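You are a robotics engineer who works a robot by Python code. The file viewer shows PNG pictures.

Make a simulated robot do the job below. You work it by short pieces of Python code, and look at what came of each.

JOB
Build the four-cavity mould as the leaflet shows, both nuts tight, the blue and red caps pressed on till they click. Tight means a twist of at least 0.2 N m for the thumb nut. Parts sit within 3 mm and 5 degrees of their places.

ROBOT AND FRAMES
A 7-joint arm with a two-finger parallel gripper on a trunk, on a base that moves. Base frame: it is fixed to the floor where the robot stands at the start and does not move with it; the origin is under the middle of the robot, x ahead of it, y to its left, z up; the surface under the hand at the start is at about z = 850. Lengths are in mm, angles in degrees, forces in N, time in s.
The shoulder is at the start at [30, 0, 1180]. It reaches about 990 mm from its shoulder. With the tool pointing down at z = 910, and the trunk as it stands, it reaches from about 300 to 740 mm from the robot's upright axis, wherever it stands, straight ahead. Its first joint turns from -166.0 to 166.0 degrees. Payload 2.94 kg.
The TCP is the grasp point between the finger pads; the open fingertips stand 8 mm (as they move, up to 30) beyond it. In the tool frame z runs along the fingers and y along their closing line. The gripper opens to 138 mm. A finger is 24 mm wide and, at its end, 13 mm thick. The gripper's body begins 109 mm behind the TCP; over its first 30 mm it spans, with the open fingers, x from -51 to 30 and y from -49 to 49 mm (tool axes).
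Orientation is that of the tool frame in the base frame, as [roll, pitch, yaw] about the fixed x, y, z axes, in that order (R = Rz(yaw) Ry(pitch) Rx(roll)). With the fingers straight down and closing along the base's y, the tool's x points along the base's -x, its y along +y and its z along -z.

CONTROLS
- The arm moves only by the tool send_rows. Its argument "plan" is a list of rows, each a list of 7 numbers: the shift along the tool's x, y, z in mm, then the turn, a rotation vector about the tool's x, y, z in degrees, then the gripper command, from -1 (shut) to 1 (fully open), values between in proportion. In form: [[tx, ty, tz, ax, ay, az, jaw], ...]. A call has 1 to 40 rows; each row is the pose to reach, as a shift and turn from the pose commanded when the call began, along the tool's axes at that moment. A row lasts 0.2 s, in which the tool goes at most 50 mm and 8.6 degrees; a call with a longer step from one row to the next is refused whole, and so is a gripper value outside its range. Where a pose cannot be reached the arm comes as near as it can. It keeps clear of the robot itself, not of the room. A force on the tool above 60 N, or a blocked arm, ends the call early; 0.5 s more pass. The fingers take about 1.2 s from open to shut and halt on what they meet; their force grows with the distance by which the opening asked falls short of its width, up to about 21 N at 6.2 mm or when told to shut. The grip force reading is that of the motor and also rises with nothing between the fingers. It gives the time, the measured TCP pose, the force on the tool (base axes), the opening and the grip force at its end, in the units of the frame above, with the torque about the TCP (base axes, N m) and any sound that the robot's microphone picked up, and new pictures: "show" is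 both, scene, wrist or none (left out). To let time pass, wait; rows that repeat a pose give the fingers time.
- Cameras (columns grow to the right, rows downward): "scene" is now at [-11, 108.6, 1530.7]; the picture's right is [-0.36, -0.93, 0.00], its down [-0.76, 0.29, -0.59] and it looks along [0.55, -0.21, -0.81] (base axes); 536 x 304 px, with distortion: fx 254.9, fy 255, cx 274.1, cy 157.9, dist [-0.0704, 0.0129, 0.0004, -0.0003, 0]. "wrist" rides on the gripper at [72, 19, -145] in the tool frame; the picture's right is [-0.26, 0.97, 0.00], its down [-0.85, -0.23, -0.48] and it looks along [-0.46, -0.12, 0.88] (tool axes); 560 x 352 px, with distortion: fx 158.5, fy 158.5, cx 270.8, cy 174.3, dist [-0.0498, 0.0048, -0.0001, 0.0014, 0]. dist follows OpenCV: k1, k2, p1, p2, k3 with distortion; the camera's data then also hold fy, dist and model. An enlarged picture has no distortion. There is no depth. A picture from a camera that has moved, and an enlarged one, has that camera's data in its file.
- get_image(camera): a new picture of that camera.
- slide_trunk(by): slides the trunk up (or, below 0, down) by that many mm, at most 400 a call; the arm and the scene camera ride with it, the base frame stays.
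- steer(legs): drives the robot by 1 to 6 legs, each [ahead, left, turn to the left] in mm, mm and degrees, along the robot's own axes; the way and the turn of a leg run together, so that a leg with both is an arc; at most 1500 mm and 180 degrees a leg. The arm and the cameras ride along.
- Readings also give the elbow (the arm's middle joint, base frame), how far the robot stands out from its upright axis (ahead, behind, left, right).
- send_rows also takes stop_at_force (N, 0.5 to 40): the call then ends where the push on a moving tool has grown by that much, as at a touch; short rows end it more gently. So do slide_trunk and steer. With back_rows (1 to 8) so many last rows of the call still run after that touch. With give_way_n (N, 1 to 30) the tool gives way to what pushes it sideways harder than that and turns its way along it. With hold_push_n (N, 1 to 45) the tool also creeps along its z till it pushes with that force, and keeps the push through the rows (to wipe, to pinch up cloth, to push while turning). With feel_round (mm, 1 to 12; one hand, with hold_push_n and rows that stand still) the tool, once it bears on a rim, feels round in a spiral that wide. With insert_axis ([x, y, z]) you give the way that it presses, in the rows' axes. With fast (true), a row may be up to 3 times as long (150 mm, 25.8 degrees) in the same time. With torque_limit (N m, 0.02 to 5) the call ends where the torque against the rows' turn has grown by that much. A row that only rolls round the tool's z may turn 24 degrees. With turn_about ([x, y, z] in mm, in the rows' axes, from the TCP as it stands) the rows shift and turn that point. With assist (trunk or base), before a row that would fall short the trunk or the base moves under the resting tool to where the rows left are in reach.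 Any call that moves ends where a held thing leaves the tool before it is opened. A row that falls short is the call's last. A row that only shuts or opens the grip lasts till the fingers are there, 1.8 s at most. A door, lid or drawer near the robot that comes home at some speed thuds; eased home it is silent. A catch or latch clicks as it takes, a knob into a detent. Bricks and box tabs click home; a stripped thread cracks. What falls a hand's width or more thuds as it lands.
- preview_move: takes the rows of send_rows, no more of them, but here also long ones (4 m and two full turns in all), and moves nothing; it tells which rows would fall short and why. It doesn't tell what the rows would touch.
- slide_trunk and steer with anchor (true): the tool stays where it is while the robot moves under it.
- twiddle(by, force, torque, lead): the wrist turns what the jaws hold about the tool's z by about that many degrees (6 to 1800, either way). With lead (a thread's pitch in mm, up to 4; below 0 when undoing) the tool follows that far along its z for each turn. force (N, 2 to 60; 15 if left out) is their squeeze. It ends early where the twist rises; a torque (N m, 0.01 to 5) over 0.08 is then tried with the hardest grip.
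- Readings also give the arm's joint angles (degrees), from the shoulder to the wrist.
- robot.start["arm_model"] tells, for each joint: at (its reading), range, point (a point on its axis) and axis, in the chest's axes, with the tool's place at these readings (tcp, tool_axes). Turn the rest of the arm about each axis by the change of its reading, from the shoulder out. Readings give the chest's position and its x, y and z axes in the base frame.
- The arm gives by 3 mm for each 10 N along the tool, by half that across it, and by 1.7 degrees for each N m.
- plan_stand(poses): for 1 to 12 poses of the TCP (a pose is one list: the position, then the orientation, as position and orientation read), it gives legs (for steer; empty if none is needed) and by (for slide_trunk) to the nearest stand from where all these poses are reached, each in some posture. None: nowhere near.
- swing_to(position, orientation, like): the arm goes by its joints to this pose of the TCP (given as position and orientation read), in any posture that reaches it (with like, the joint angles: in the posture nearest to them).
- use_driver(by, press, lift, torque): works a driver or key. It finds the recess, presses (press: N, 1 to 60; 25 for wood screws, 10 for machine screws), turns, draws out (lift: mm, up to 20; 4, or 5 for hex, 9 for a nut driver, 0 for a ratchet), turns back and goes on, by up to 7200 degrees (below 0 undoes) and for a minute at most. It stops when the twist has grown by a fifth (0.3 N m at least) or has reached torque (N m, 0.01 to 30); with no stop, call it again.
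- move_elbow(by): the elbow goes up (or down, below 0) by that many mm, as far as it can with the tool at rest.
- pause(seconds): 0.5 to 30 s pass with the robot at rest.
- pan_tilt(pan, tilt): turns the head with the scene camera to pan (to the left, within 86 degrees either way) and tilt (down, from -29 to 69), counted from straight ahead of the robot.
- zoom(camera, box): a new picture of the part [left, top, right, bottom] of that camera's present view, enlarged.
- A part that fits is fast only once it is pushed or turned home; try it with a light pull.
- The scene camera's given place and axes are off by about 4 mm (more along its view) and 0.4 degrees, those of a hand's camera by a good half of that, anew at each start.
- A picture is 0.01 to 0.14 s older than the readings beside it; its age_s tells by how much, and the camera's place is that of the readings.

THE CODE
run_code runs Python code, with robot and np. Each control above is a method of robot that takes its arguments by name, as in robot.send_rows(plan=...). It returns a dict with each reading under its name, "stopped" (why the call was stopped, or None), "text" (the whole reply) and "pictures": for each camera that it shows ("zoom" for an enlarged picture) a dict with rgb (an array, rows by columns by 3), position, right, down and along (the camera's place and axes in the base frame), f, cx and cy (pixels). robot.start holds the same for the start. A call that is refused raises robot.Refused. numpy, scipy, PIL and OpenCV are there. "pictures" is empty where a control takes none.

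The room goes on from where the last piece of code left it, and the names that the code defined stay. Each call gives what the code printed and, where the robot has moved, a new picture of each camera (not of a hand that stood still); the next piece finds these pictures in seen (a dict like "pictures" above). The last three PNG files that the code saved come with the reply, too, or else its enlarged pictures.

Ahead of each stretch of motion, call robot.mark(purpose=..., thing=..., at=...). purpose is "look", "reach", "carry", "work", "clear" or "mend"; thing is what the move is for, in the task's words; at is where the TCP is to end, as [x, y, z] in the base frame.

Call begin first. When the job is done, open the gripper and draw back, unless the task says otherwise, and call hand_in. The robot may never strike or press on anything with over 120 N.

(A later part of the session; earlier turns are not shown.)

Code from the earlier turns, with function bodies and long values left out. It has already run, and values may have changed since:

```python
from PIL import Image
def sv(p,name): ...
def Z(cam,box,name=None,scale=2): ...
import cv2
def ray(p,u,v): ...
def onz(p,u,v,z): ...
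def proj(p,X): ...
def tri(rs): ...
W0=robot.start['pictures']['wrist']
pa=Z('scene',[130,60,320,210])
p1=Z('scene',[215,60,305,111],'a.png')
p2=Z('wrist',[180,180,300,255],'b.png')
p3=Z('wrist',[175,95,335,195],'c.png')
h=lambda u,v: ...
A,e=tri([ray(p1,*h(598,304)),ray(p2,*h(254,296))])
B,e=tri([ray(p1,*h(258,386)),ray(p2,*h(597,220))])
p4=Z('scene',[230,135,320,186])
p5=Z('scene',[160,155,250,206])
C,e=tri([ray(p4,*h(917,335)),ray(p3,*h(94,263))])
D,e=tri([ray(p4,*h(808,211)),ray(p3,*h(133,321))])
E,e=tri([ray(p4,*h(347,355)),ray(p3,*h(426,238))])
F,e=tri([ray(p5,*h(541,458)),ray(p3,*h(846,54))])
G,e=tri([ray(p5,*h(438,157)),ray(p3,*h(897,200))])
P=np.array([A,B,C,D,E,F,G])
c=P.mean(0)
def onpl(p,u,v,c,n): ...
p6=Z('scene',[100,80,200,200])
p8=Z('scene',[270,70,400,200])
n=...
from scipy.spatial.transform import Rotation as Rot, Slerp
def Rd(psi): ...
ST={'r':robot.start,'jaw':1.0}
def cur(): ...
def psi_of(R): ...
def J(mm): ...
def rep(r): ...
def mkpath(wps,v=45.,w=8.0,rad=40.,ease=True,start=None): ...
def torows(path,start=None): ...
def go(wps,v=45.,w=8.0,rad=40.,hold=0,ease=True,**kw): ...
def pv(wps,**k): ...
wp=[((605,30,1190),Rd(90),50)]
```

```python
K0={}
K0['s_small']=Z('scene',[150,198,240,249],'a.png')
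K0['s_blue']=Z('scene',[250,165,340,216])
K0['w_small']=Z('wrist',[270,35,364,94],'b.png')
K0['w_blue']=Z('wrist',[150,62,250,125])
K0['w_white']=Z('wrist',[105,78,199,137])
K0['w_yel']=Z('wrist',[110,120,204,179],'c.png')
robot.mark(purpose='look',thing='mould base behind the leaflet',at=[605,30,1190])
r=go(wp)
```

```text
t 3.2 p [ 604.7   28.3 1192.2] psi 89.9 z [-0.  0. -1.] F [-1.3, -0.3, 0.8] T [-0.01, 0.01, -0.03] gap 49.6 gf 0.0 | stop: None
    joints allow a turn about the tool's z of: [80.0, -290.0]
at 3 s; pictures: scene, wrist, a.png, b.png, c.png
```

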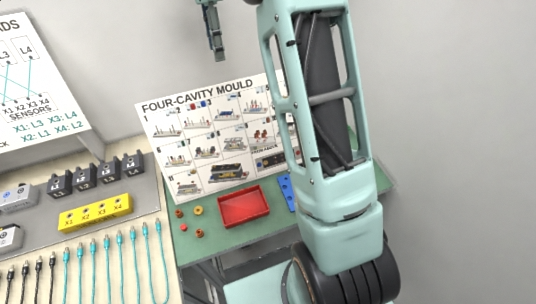

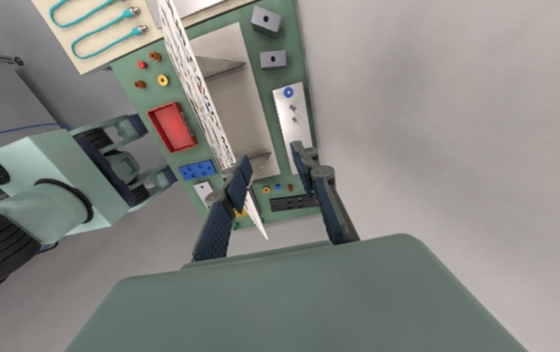

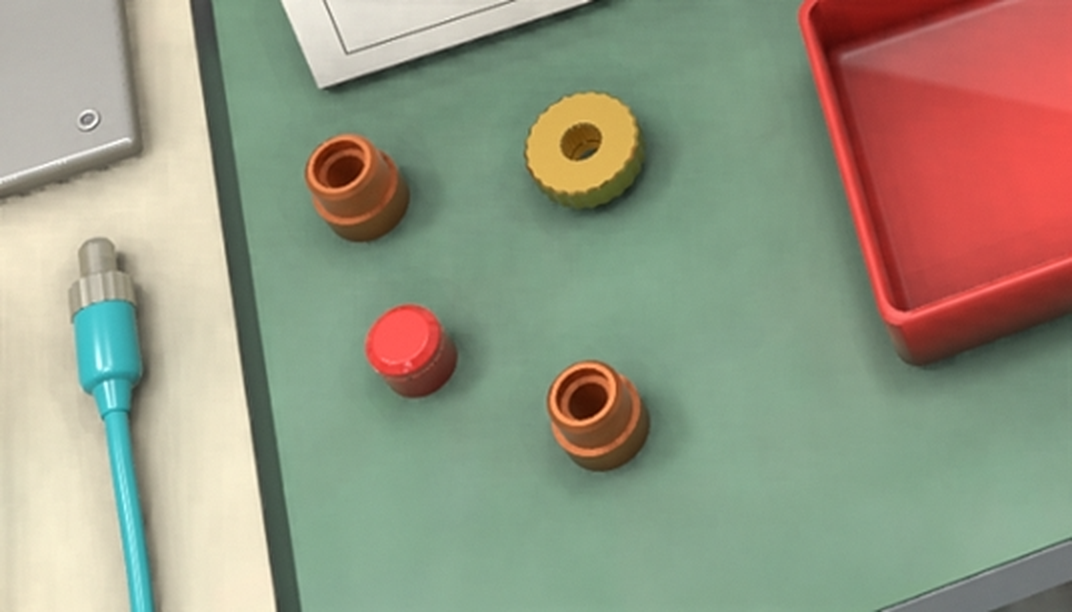

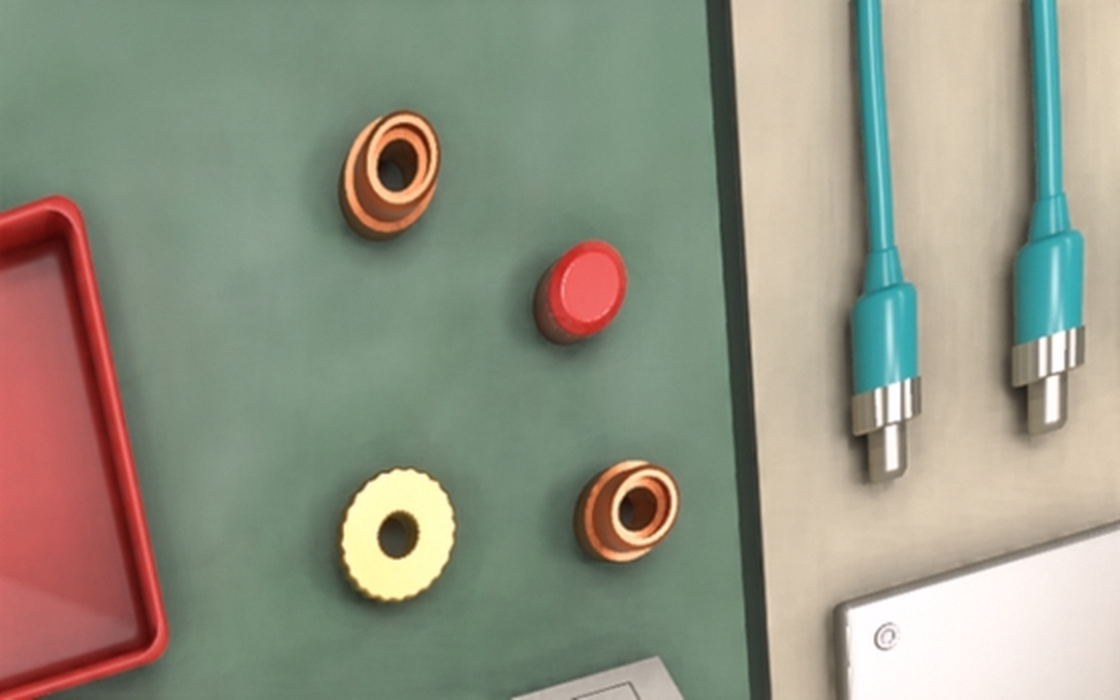

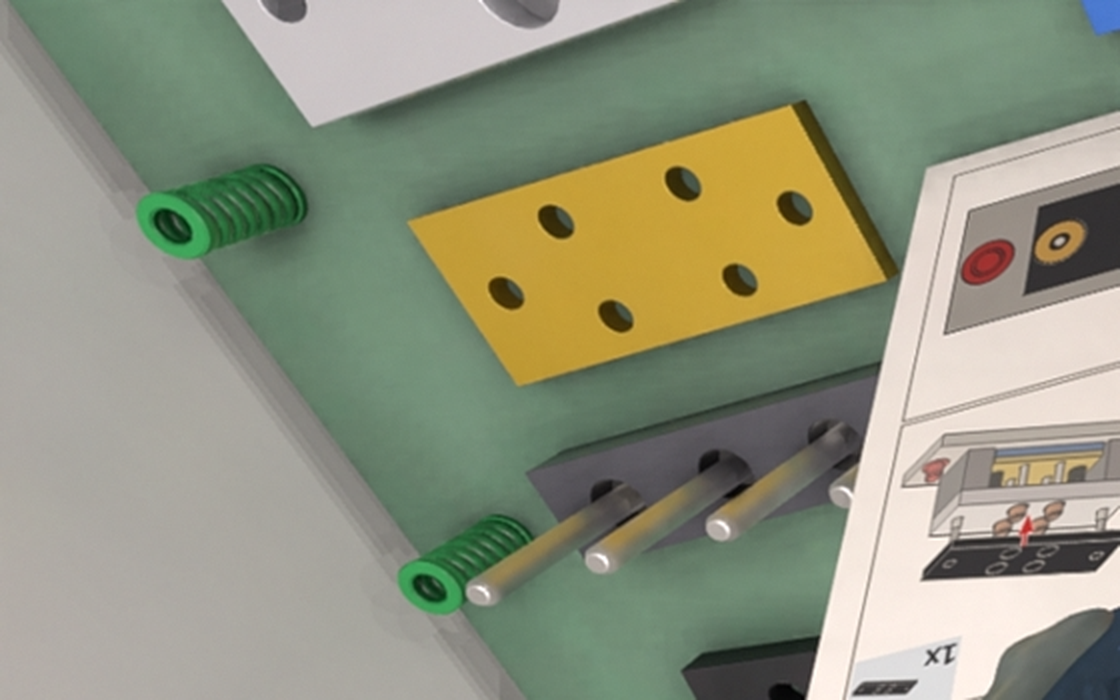

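```python
W1=seen['wrist'];print(ST['r']['text'])
K1={}
K1['all']=Z('wrist',[140,0,380,240],'a.png')
K1['base']=Z('wrist',[245,75,345,185],'b.png')
K1['far']=Z('wrist',[240,165,334,224],'c.png')
```

```text
t: 3.2
position: [604.7, 28.3, 1192.2]
orientation: [-179.9, -0.1, 89.9]
wrist_force: [-1.3, -0.3, 0.8]
torque: [-0.01, 0.01, -0.03]
finger_gap: 49.6
gripper_force: 0.0
joint angles: [2.1, 33.1, 8.6, 62.8, -4.7, 84.6, 95.5]
elbow: [253.7, -5.6, 1464.7]
joints allow a turn about the tool's z of: [80.0, -290.0]
trunk travel left (down, up): [-400.0, 54.0]
robot x, y, heading: [1.8, -0.6, -0.1]
stands out: [652.0, 283.0, 283.0, 283.0]
chest position: [-0.1, 0.9, 1179.3]
chest axes: [[1.0, 0.0, 0.0002], [0.0, 1.0, 0.0], [-0.0002, 0.0, 1.0]]
head pan, tilt: [-20.9, 54.0]
at 3 s; pictures: a.png, b.png, c.png
```

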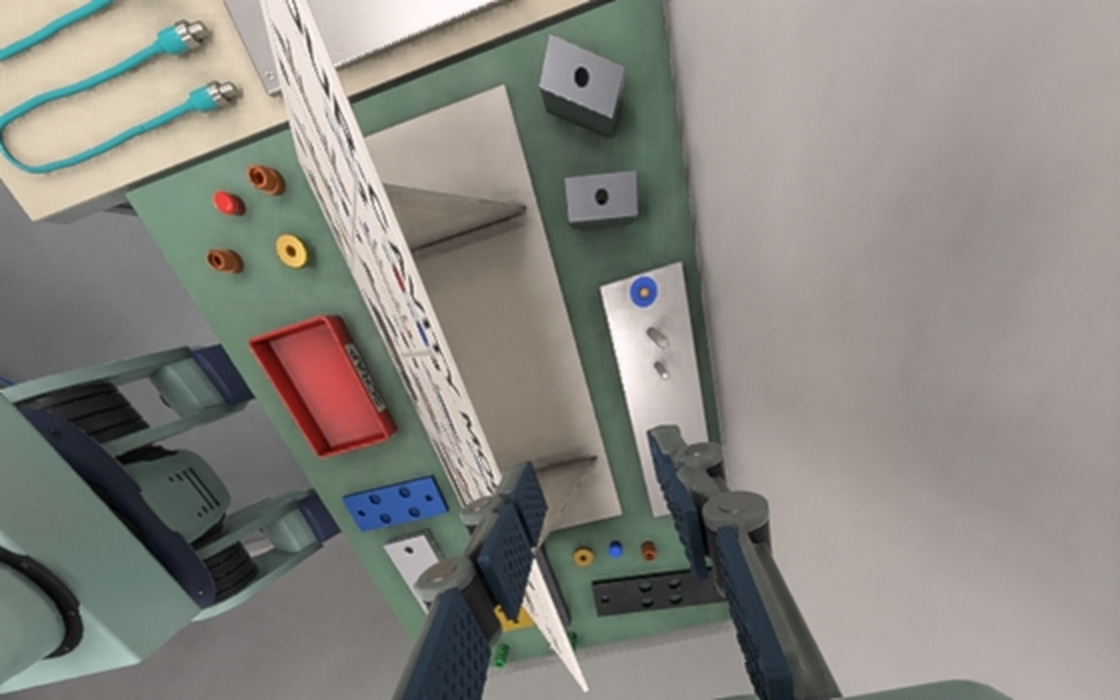

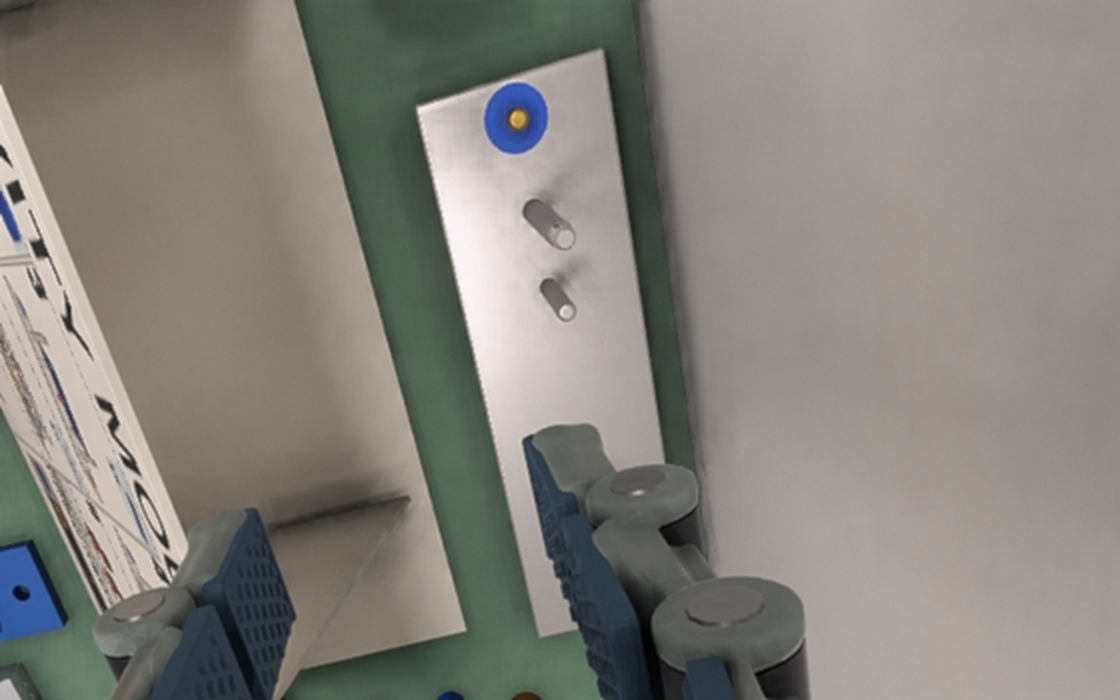

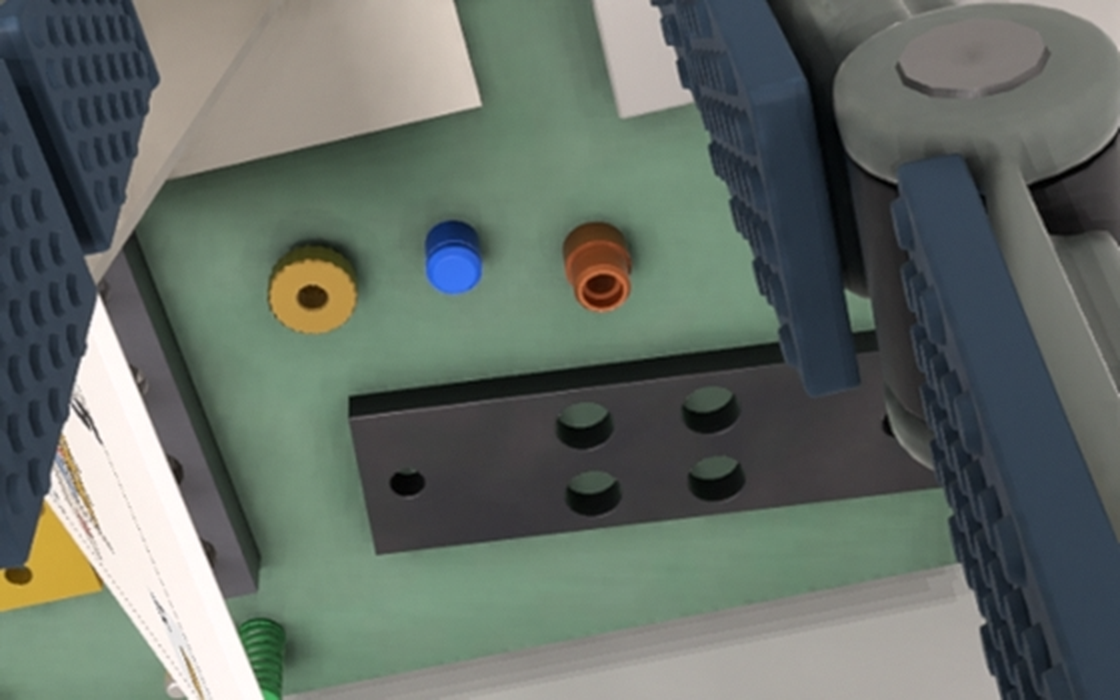

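```python
b=K1['base'];f=K1['far'];a=K1['all']
for n,uv,z in [('c1',(418,106),862),('c2',(604,49),862),('c3',(539,637),862),('nip',(518,119),872),('post foot',(535,211),862),('guide foot',(550,288),862),('edge',(634,0),850),('edge2',(700,470),850),('standc',(466,631),853)]:
    print(n,onz(b,*h(*uv),z))
for n,uv,z in [('nut',(312,297),860),('bluecap',(454,269),866),('bush',(603,289),874),('blk',(351,418),860),('blk2',(376,553),860),('hole',(407,482),860),('edgeR',(800,590),850)]:
    print(n,onz(f,*h(*uv),z))
for n,uv,z in [('blockA',(581,76),905),('blockB',(601,197),905),('standc',(504,86),853),('gusset',(525,209),853),('gusset2',(596,457),853)]:
    print(n,onz(a,*h(*uv),z))
K1['tray']=Z('wrist',[140,95,234,154],'a.png')
K1['blocks']=Z('wrist',[225,5,325,75],'b.png')
K1['small']=Z('wrist',[110,45,204,104],'c.png')
```

```text
c1 [627.72  97.68 862.  ]
c2 [707.48  97.6  862.  ]
c3 [ 625.98 -168.17  862.  ]
nip [666.77  82.15 872.  ]
post foot [667.39  44.29 862.  ]
guide foot [667.46  10.38 862.  ]
edge [724.62 111.64 850.  ]
edge2 [ 725.73 -100.25  850.  ]
standc [ 587.45 -158.91  853.  ]
nut [ 522.19 -206.43  860.  ]
bluecap [ 567.49 -203.94  866.  ]
bush [ 609.5  -217.16  874.  ]
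blk [ 521.41 -254.28  860.  ]
blk2 [ 514.5  -310.63  860.  ]
hole [ 532.09 -284.12  860.  ]
edgeR [ 648.85 -373.26  850.  ]
blockA [648.08 234.06 905.  ]
blockB [643.78 160.42 905.  ]
standc [587.34 261.25 853.  ]
gusset [575.82 177.48 853.  ]
gusset2 [575.59 -74.5  853.  ]
at 3 s; pictures: a.png, b.png, c.png
```

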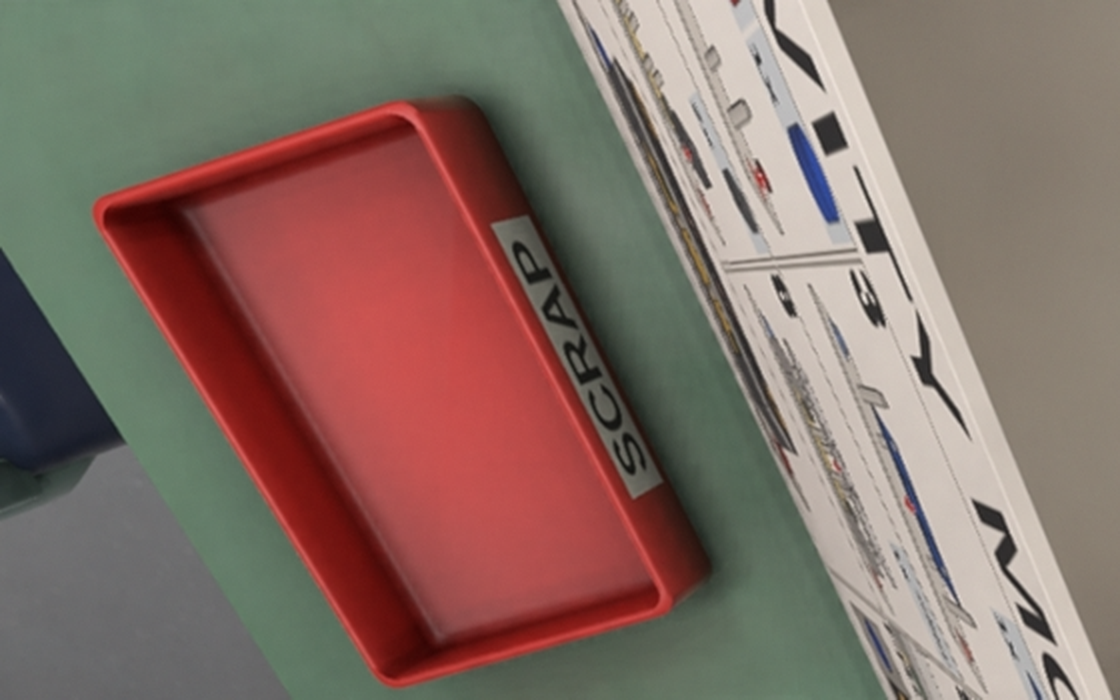

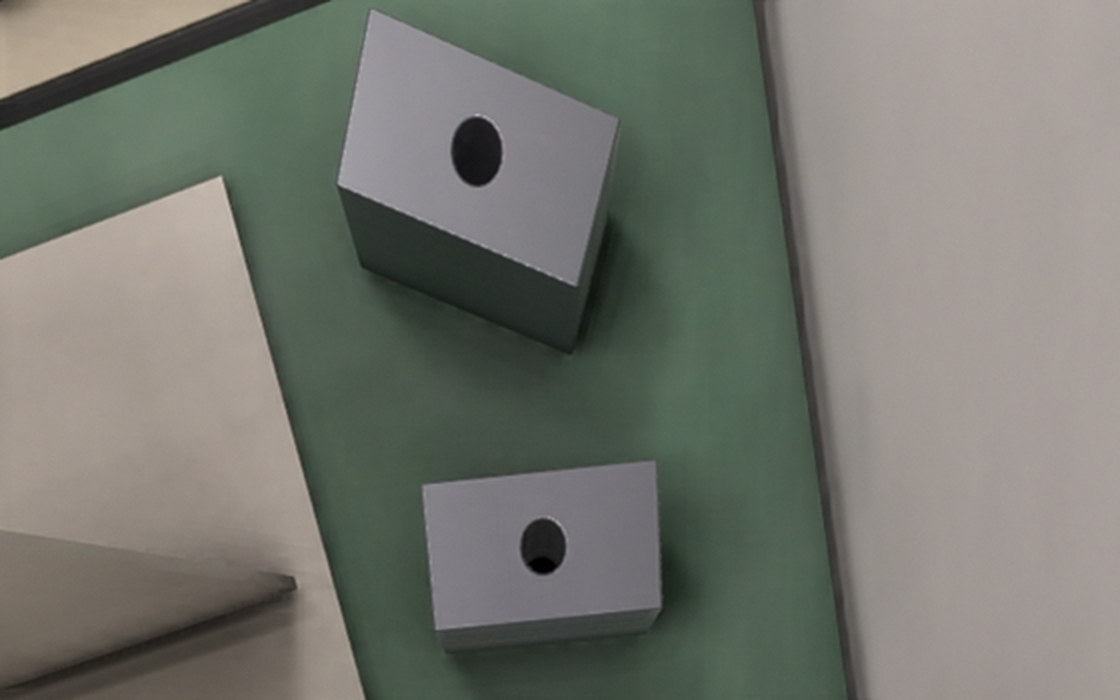

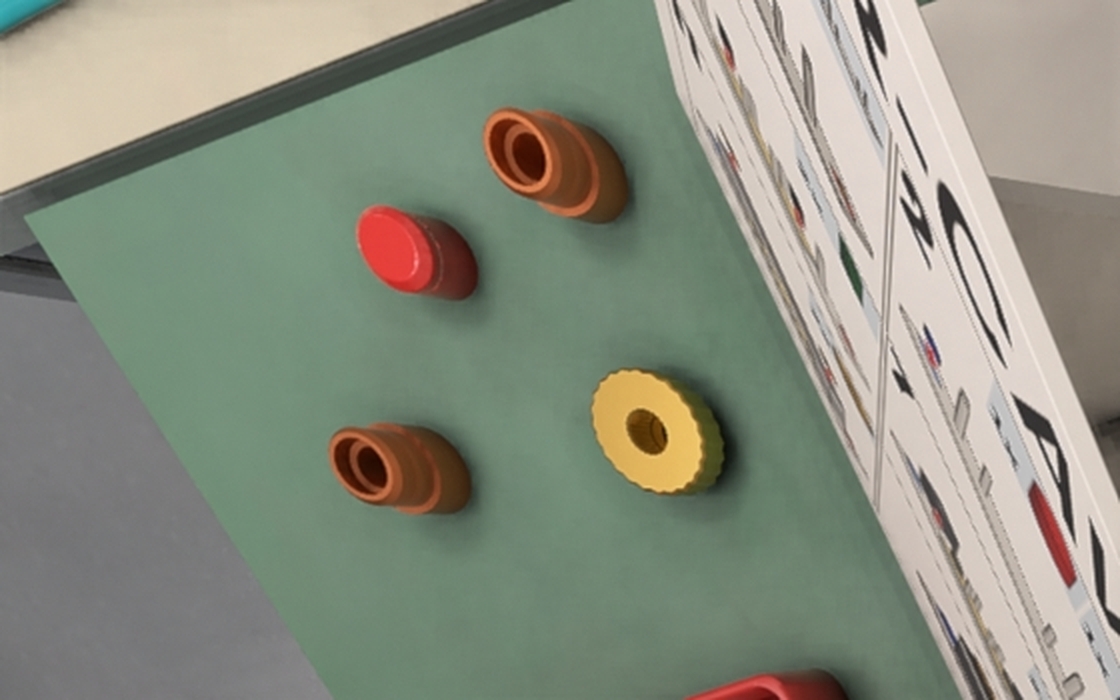

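```python
def enh(p,name,scale=2):
    g=cv2.cvtColor(p['rgb'],cv2.COLOR_RGB2GRAY).astype(np.float32)
    d=cv2.GaussianBlur(g,(0,0),1.2)-cv2.GaussianBlur(g,(0,0),14)
    im=np.clip(128+d*18,0,255).astype(np.uint8)
    Image.fromarray(cv2.resize(im,None,fx=scale,fy=scale,interpolation=cv2.INTER_CUBIC)).save(name)
s1=Z('scene',[0,0,536,304],'a.png'); enh(s1,'b.png')
w1=Z('wrist',[0,0,560,352]); enh(w1,'c.png')
```

```text
at 3 s; pictures: a.png, b.png, c.png
```

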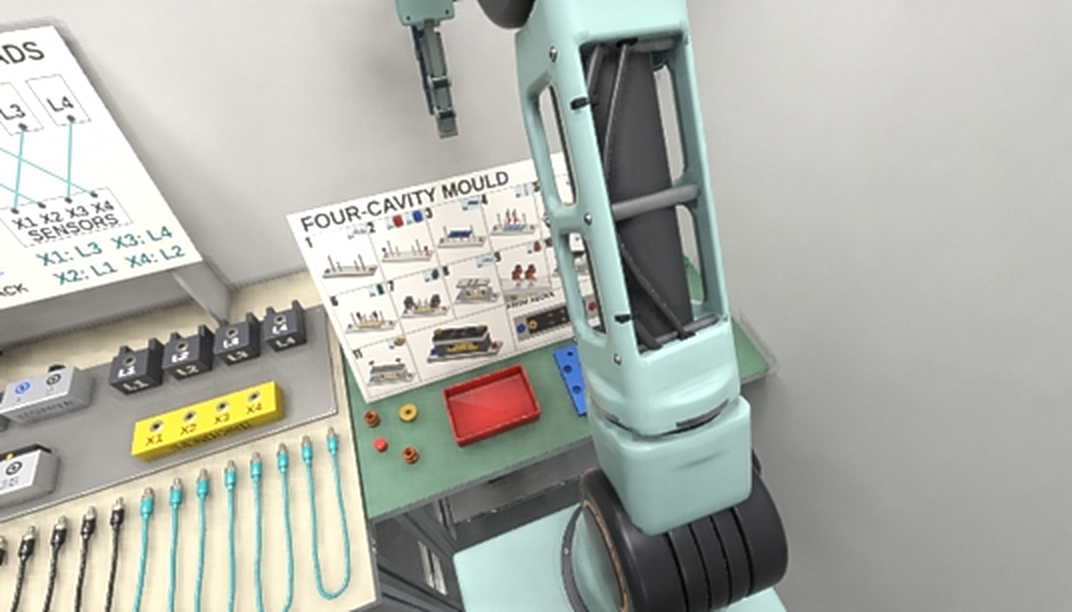

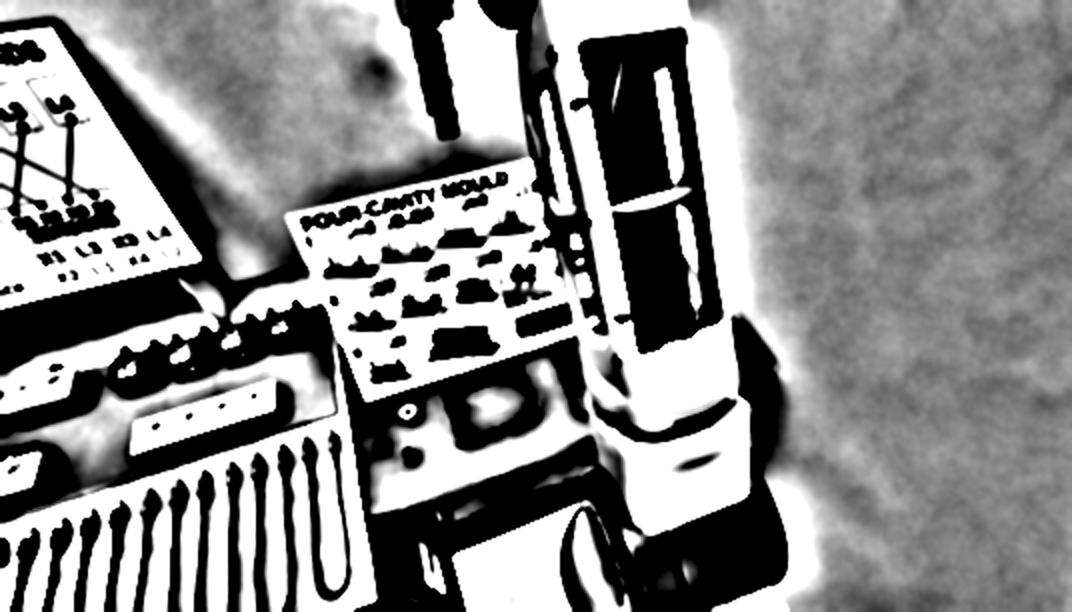

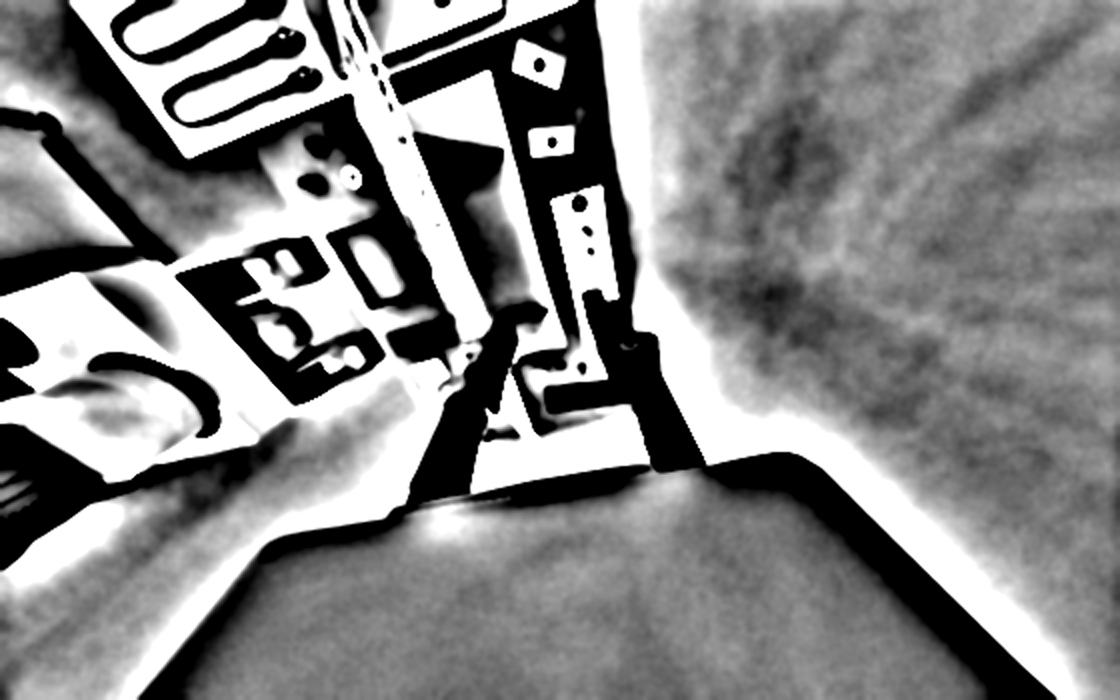

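```python
print(tri([ray(s1,*h(375,72)),ray(w1,*h(780,160))]))
def avgimg(cam,n=6,box=None):
    ps=[(robot.get_image(camera=cam)['pictures'][cam] if box is None else Z(cam,box)) for _ in range(n)]
    p=dict(ps[0]);p['rgb']=np.mean([q['rgb'].astype(np.float32) for q in ps],0);return p
def rect(p,o,ex,ey,nx,ny):
    g=np.stack(np.meshgrid(np.arange(nx),np.arange(ny)),-1).reshape(-1,2)
    X=np.array(o,float)+g[:,:1]*np.array(ex,float)+g[:,1:]*np.array(ey,float)
    uv=proj(p,X).reshape(ny,nx,2).astype(np.float32)
    return cv2.remap(p['rgb'],uv[...,0],uv[...,1],cv2.INTER_CUBIC)
sa=avgimg('scene',4);wa=avgimg('wrist',4)
ims=[]
for p in (sa,wa):
    g=rect(p,(730,330,1330),(0,-1,0),(0,0,-1),450,450).mean(2).astype(np.float32)
    d=cv2.GaussianBlur(g,(0,0),3)-cv2.GaussianBlur(g,(0,0),30); ims.append(np.clip(128+d*22,0,255))
Image.fromarray(np.hstack(ims).astype(np.uint8)).save('a.png')
# finger outline in the tool frame (plane x=+12)
def tool_cam(p,r):
    P=np.array(r['position']);R=Rot.from_euler('xyz',r['orientation'],degrees=True).as_matrix()
    q=dict(p);q['position']=R.T@(np.array(p['position'])-P)
    for k in ('right','down','along'): q[k]=R.T@np.array(p[k])
    return q
def fingerview(p,r,name,x=12):
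    q=tool_cam(p,r); im=rect(q,(x,-120,-130),(0,.25,0),(0,0,.25),960,640); im=np.ascontiguousarray(np.clip(im,0,255).astype(np.uint8))
    for y in range(-120,121,20): cv2.line(im,((y+120)*4,0),((y+120)*4,640),(255,0,0),1); cv2.putText(im,str(y),((y+120)*4+2,12),0,.4,(255,255,0))
    for z in range(-120,31,20): cv2.line(im,(0,(z+130)*4),(960,(z+130)*4),(255,0,0),1); cv2.putText(im,str(z),(2,(z+130)*4-2),0,.4,(255,255,0))
    Image.fromarray(im).save(name)
fingerview(wa,ST['r'],'b.png'); fingerview(W0,robot.start,'c.png')
```

```text
(array([ 726.28,   93.75, 1189.16]), [5.68, 5.68])
at 3 s; pictures: a.png, b.png, c.png
```

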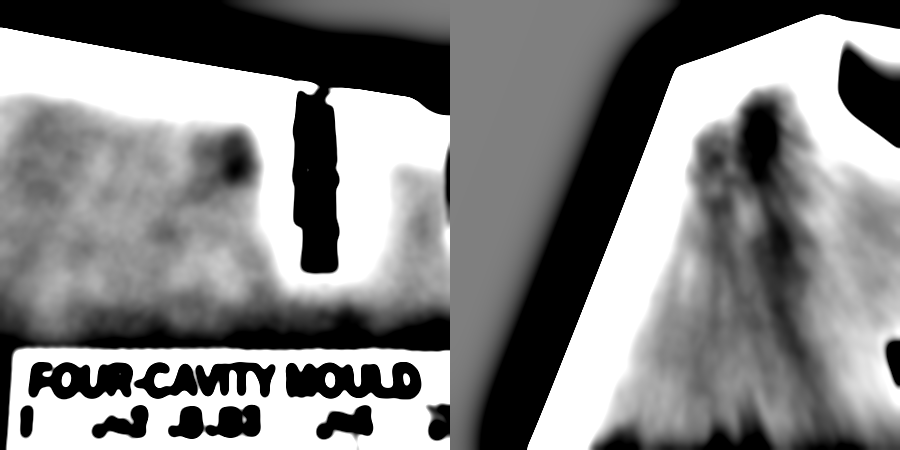

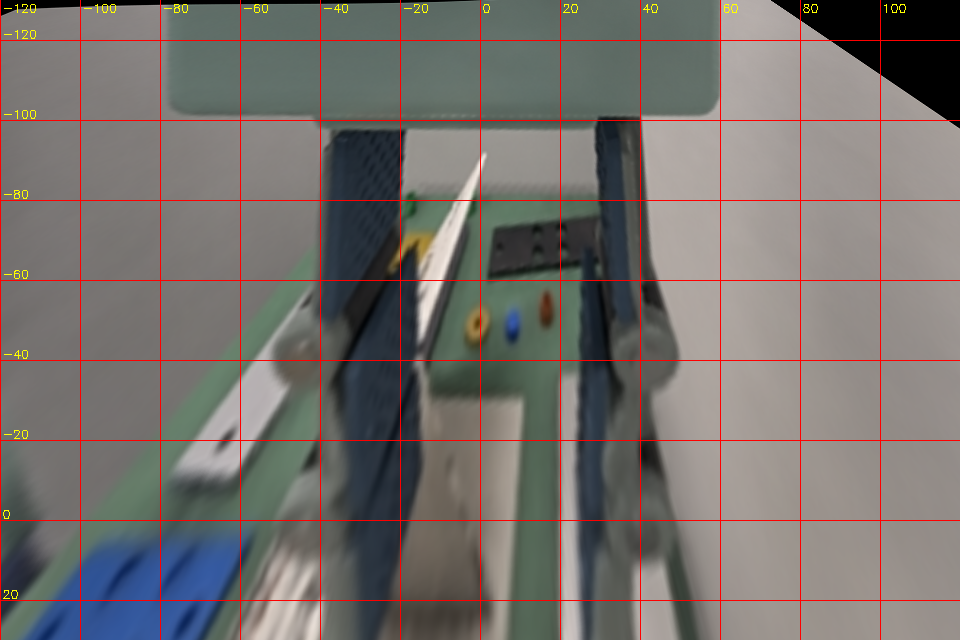

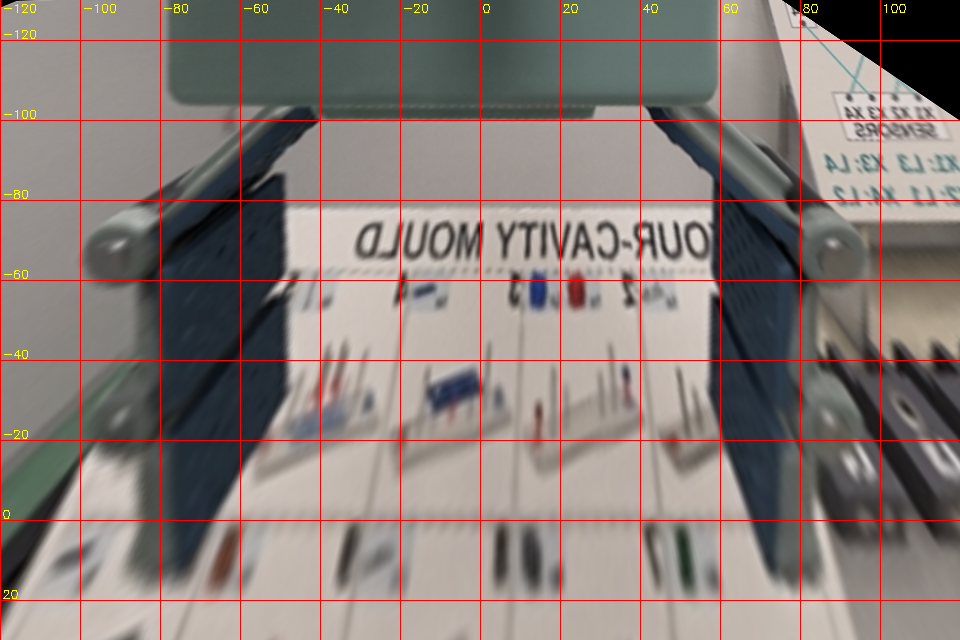

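```python
for p,r in ((W0,robot.start),(W1,ST['r']),(wa,ST['r'])):
    q=tool_cam(p,r);print(p['position'],q['position'],np.round(q['right'],4).tolist(),np.round(q['along'],4).tolist())
r=robot.get_image(camera='wrist');print({k:v for k,v in r.items() if k!='pictures'})
K1['fingR']=Z('wrist',[270,130,400,250],'a.png')
K1['fingL']=Z('wrist',[170,145,290,270],'b.png')
K1['sf']=Z('scene',[170,0,290,70],'c.png')
```

```text
[ 351.2  112.6 1331.1] [  71.9   18.9 -145.2] [-0.2609, 0.9654, -0.0008] [-0.4602, -0.1237, 0.8791]
[ 624.4  100.2 1335.2] [  72.18   19.33 -142.91] [-0.2602, 0.9656, 0.0004] [-0.4608, -0.1246, 0.8788]
[ 624.4  100.2 1335.2] [  72.18   19.33 -142.91] [-0.2602, 0.9656, 0.0004] [-0.4608, -0.1246, 0.8788]
{'stopped': None, 'text': 'taken', 'taken': ''}
at 3 s; pictures: a.png, b.png, c.png
```

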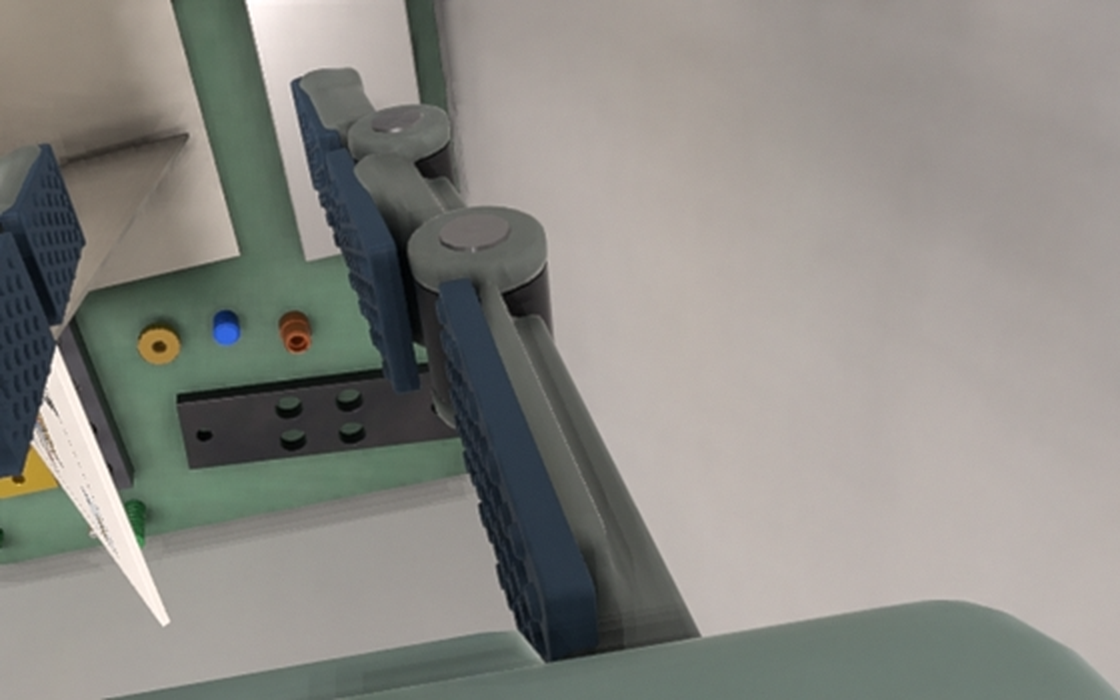

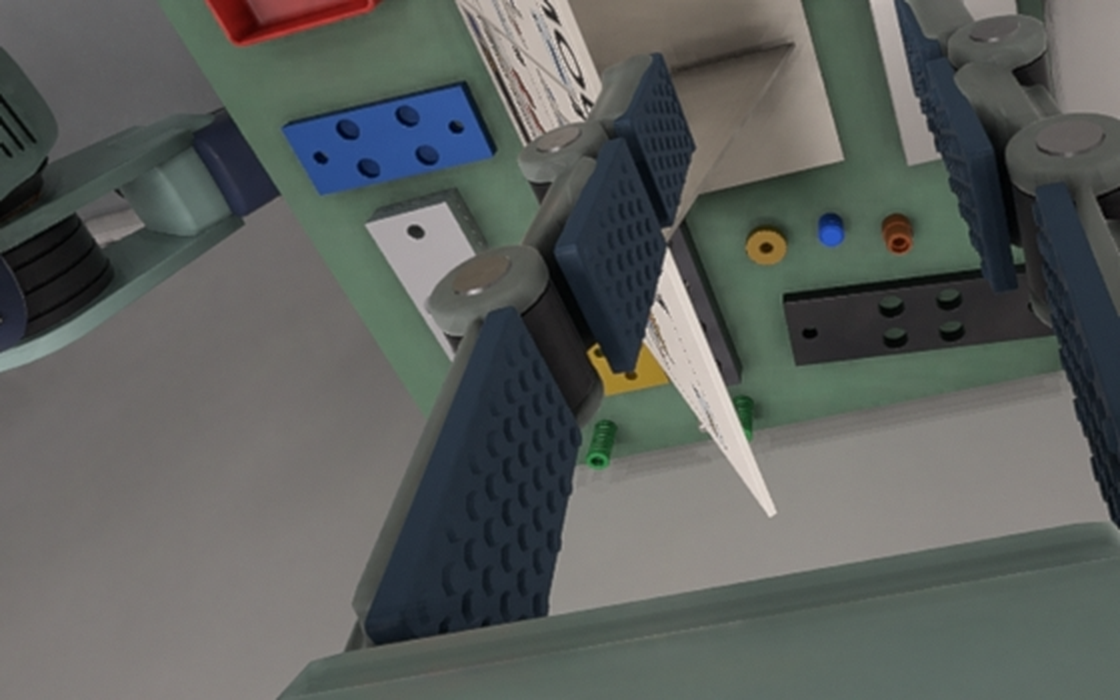

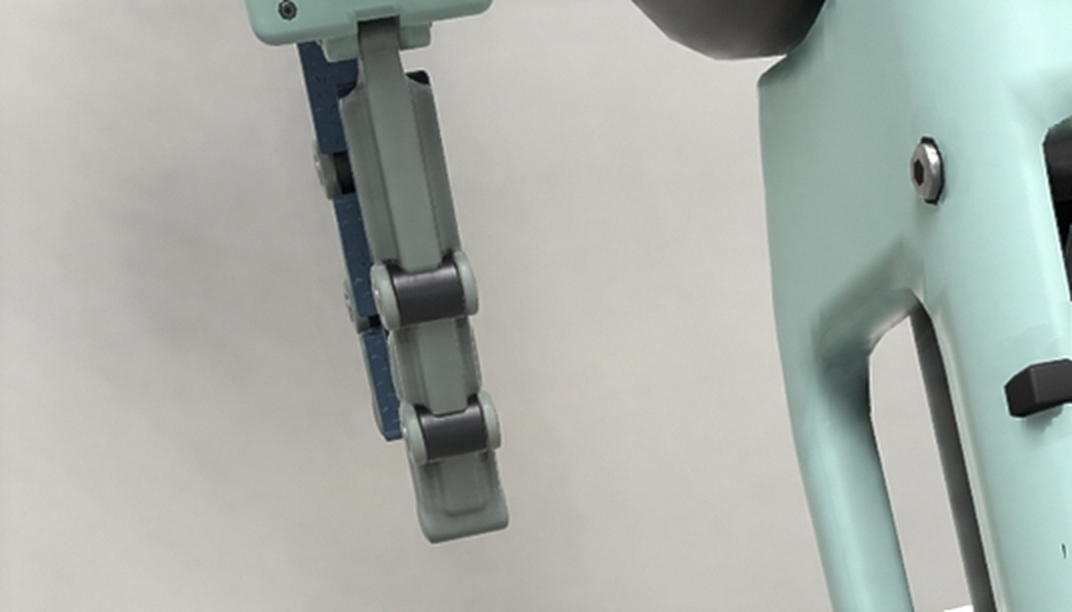

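```python
robot.mark(purpose='look',thing='room round the mould base',at=[605,29,1191])
r=rep(robot.pan_tilt(pan=-12,tilt=30))
S2=r['pictures']['scene'];print({k:v for k,v in S2.items() if k!='rgb'})
w=robot.get_image(camera='wrist')['pictures']['wrist'];print(w['position'],tool_cam(w,r)['position'])
sw=Z('scene',[170,0,400,165],'a.png')
```

```text
t 4.5 p [ 604.7   28.2 1192. ] psi 90.2 z [-0. -0. -1.] F [-0.1, -1.4, 1.1] T [0.02, 0.01, 0.02] gap 49.6 gf 0.0 | stop: None
{'position': array([   9.5,  115.9, 1565.8]), 'right': array([-0.21, -0.98,  0.  ]), 'down': array([-0.49,  0.1 , -0.87]), 'along': array([ 0.85, -0.18, -0.5 ]), 'f': 254.9, 'cx': 274.1, 'cy': 157.9, 'fy': 255.0, 'dist': array([-0.07,  0.01,  0.  , -0.  ,  0.  ]), 'model': 'radial', 'age_s': 0.028}
[ 625.1  100.2 1335.8] [  71.68   20.4  -143.96]
at 4 s; pictures: scene, wrist, a.png
```

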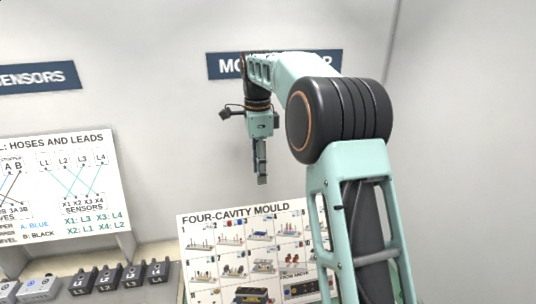

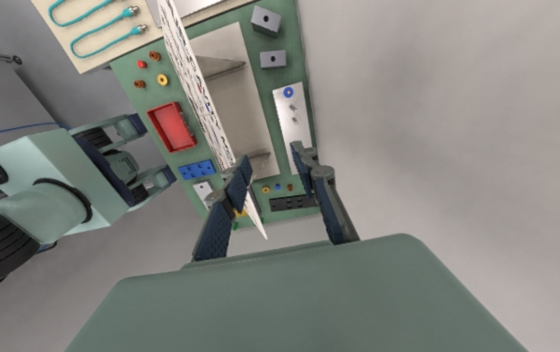

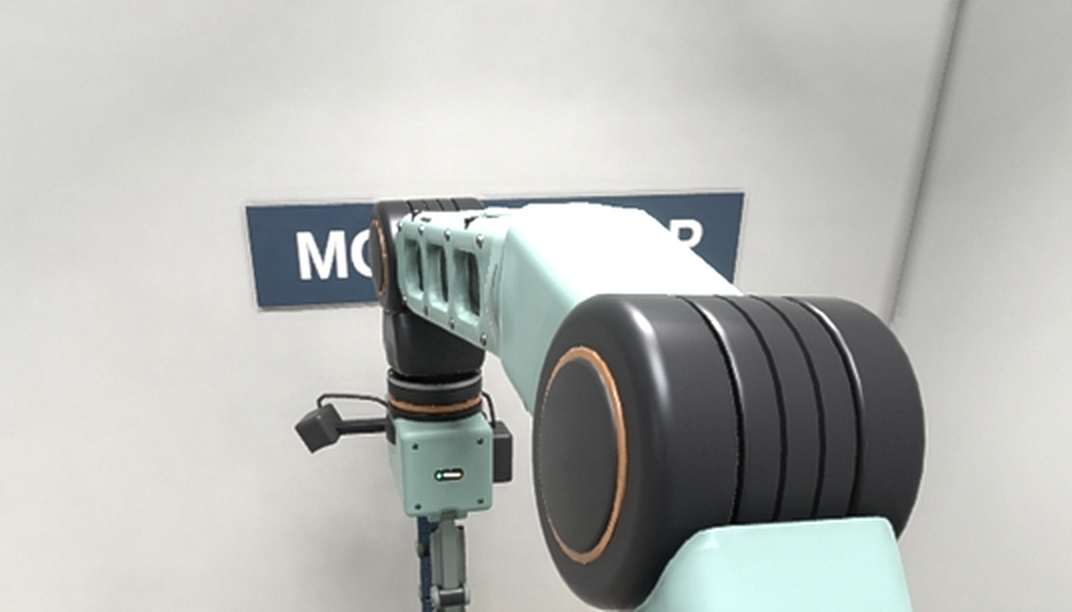

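```python
sw2=Z('scene',[205,40,315,150])
def grid(p,o,ex,ey,nx,ny,name,lab,step=20,res=None):
    im=np.ascontiguousarray(np.clip(rect(p,o,ex,ey,nx,ny),0,255).astype(np.uint8))
    ex=np.array(ex,float);ey=np.array(ey,float);i=np.argmax(abs(ex));j=np.argmax(abs(ey))
    ov=im.copy()
    a=o[i];b=o[i]+ex[i]*nx
    for t in np.arange(np.ceil(min(a,b)/step)*step,max(a,b),step):
        u=int(round((t-a)/ex[i]));cv2.line(ov,(u,0),(u,ny),(255,0,0),1);cv2.putText(im,'%g'%t,(u+2,12),0,.38,(255,255,0));cv2.putText(ov,'%g'%t,(u+2,12),0,.38,(255,255,0))
    a=o[j];b=o[j]+ey[j]*ny
    for t in np.arange(np.ceil(min(a,b)/step)*step,max(a,b),step):
        v=int(round((t-a)/ey[j]));cv2.line(ov,(0,v),(nx,v),(255,0,0),1);cv2.putText(im,'%g'%t,(2,v-2),0,.38,(255,255,0));cv2.putText(ov,'%g'%t,(2,v-2),0,.38,(255,255,0))
    im=cv2.addWeighted(im,.6,ov,.4,0)
    if name: Image.fromarray(im).save(name)
    return im
grid(sw2,(605,150,1530),(0,-.4,0),(0,0,-.4),650,750,'a.png','')
for uv in [(958,10),(897,310)]:
    o,d=ray(sw,*h(*uv)); print([ (x,np.round((o+d*(x-o[0])/d[0])[1:],1)) for x in (725,735,745)])
im=Image.fromarray(W0['rgb']).crop((90,190,170,260)).resize((960,840),Image.BICUBIC);im.save('b.png')
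wf=Z('wrist',[0,150,200,280],'c.png')
```

```text
[(725, array([-392.8, 1600.7])), (735, array([-399.9, 1601.2])), (745, array([-407. , 1601.7]))]
[(725, array([-396.4, 1379.5])), (735, array([-403.6, 1376.9])), (745, array([-410.8, 1374.3]))]
at 4 s; pictures: a.png, b.png, c.png
```

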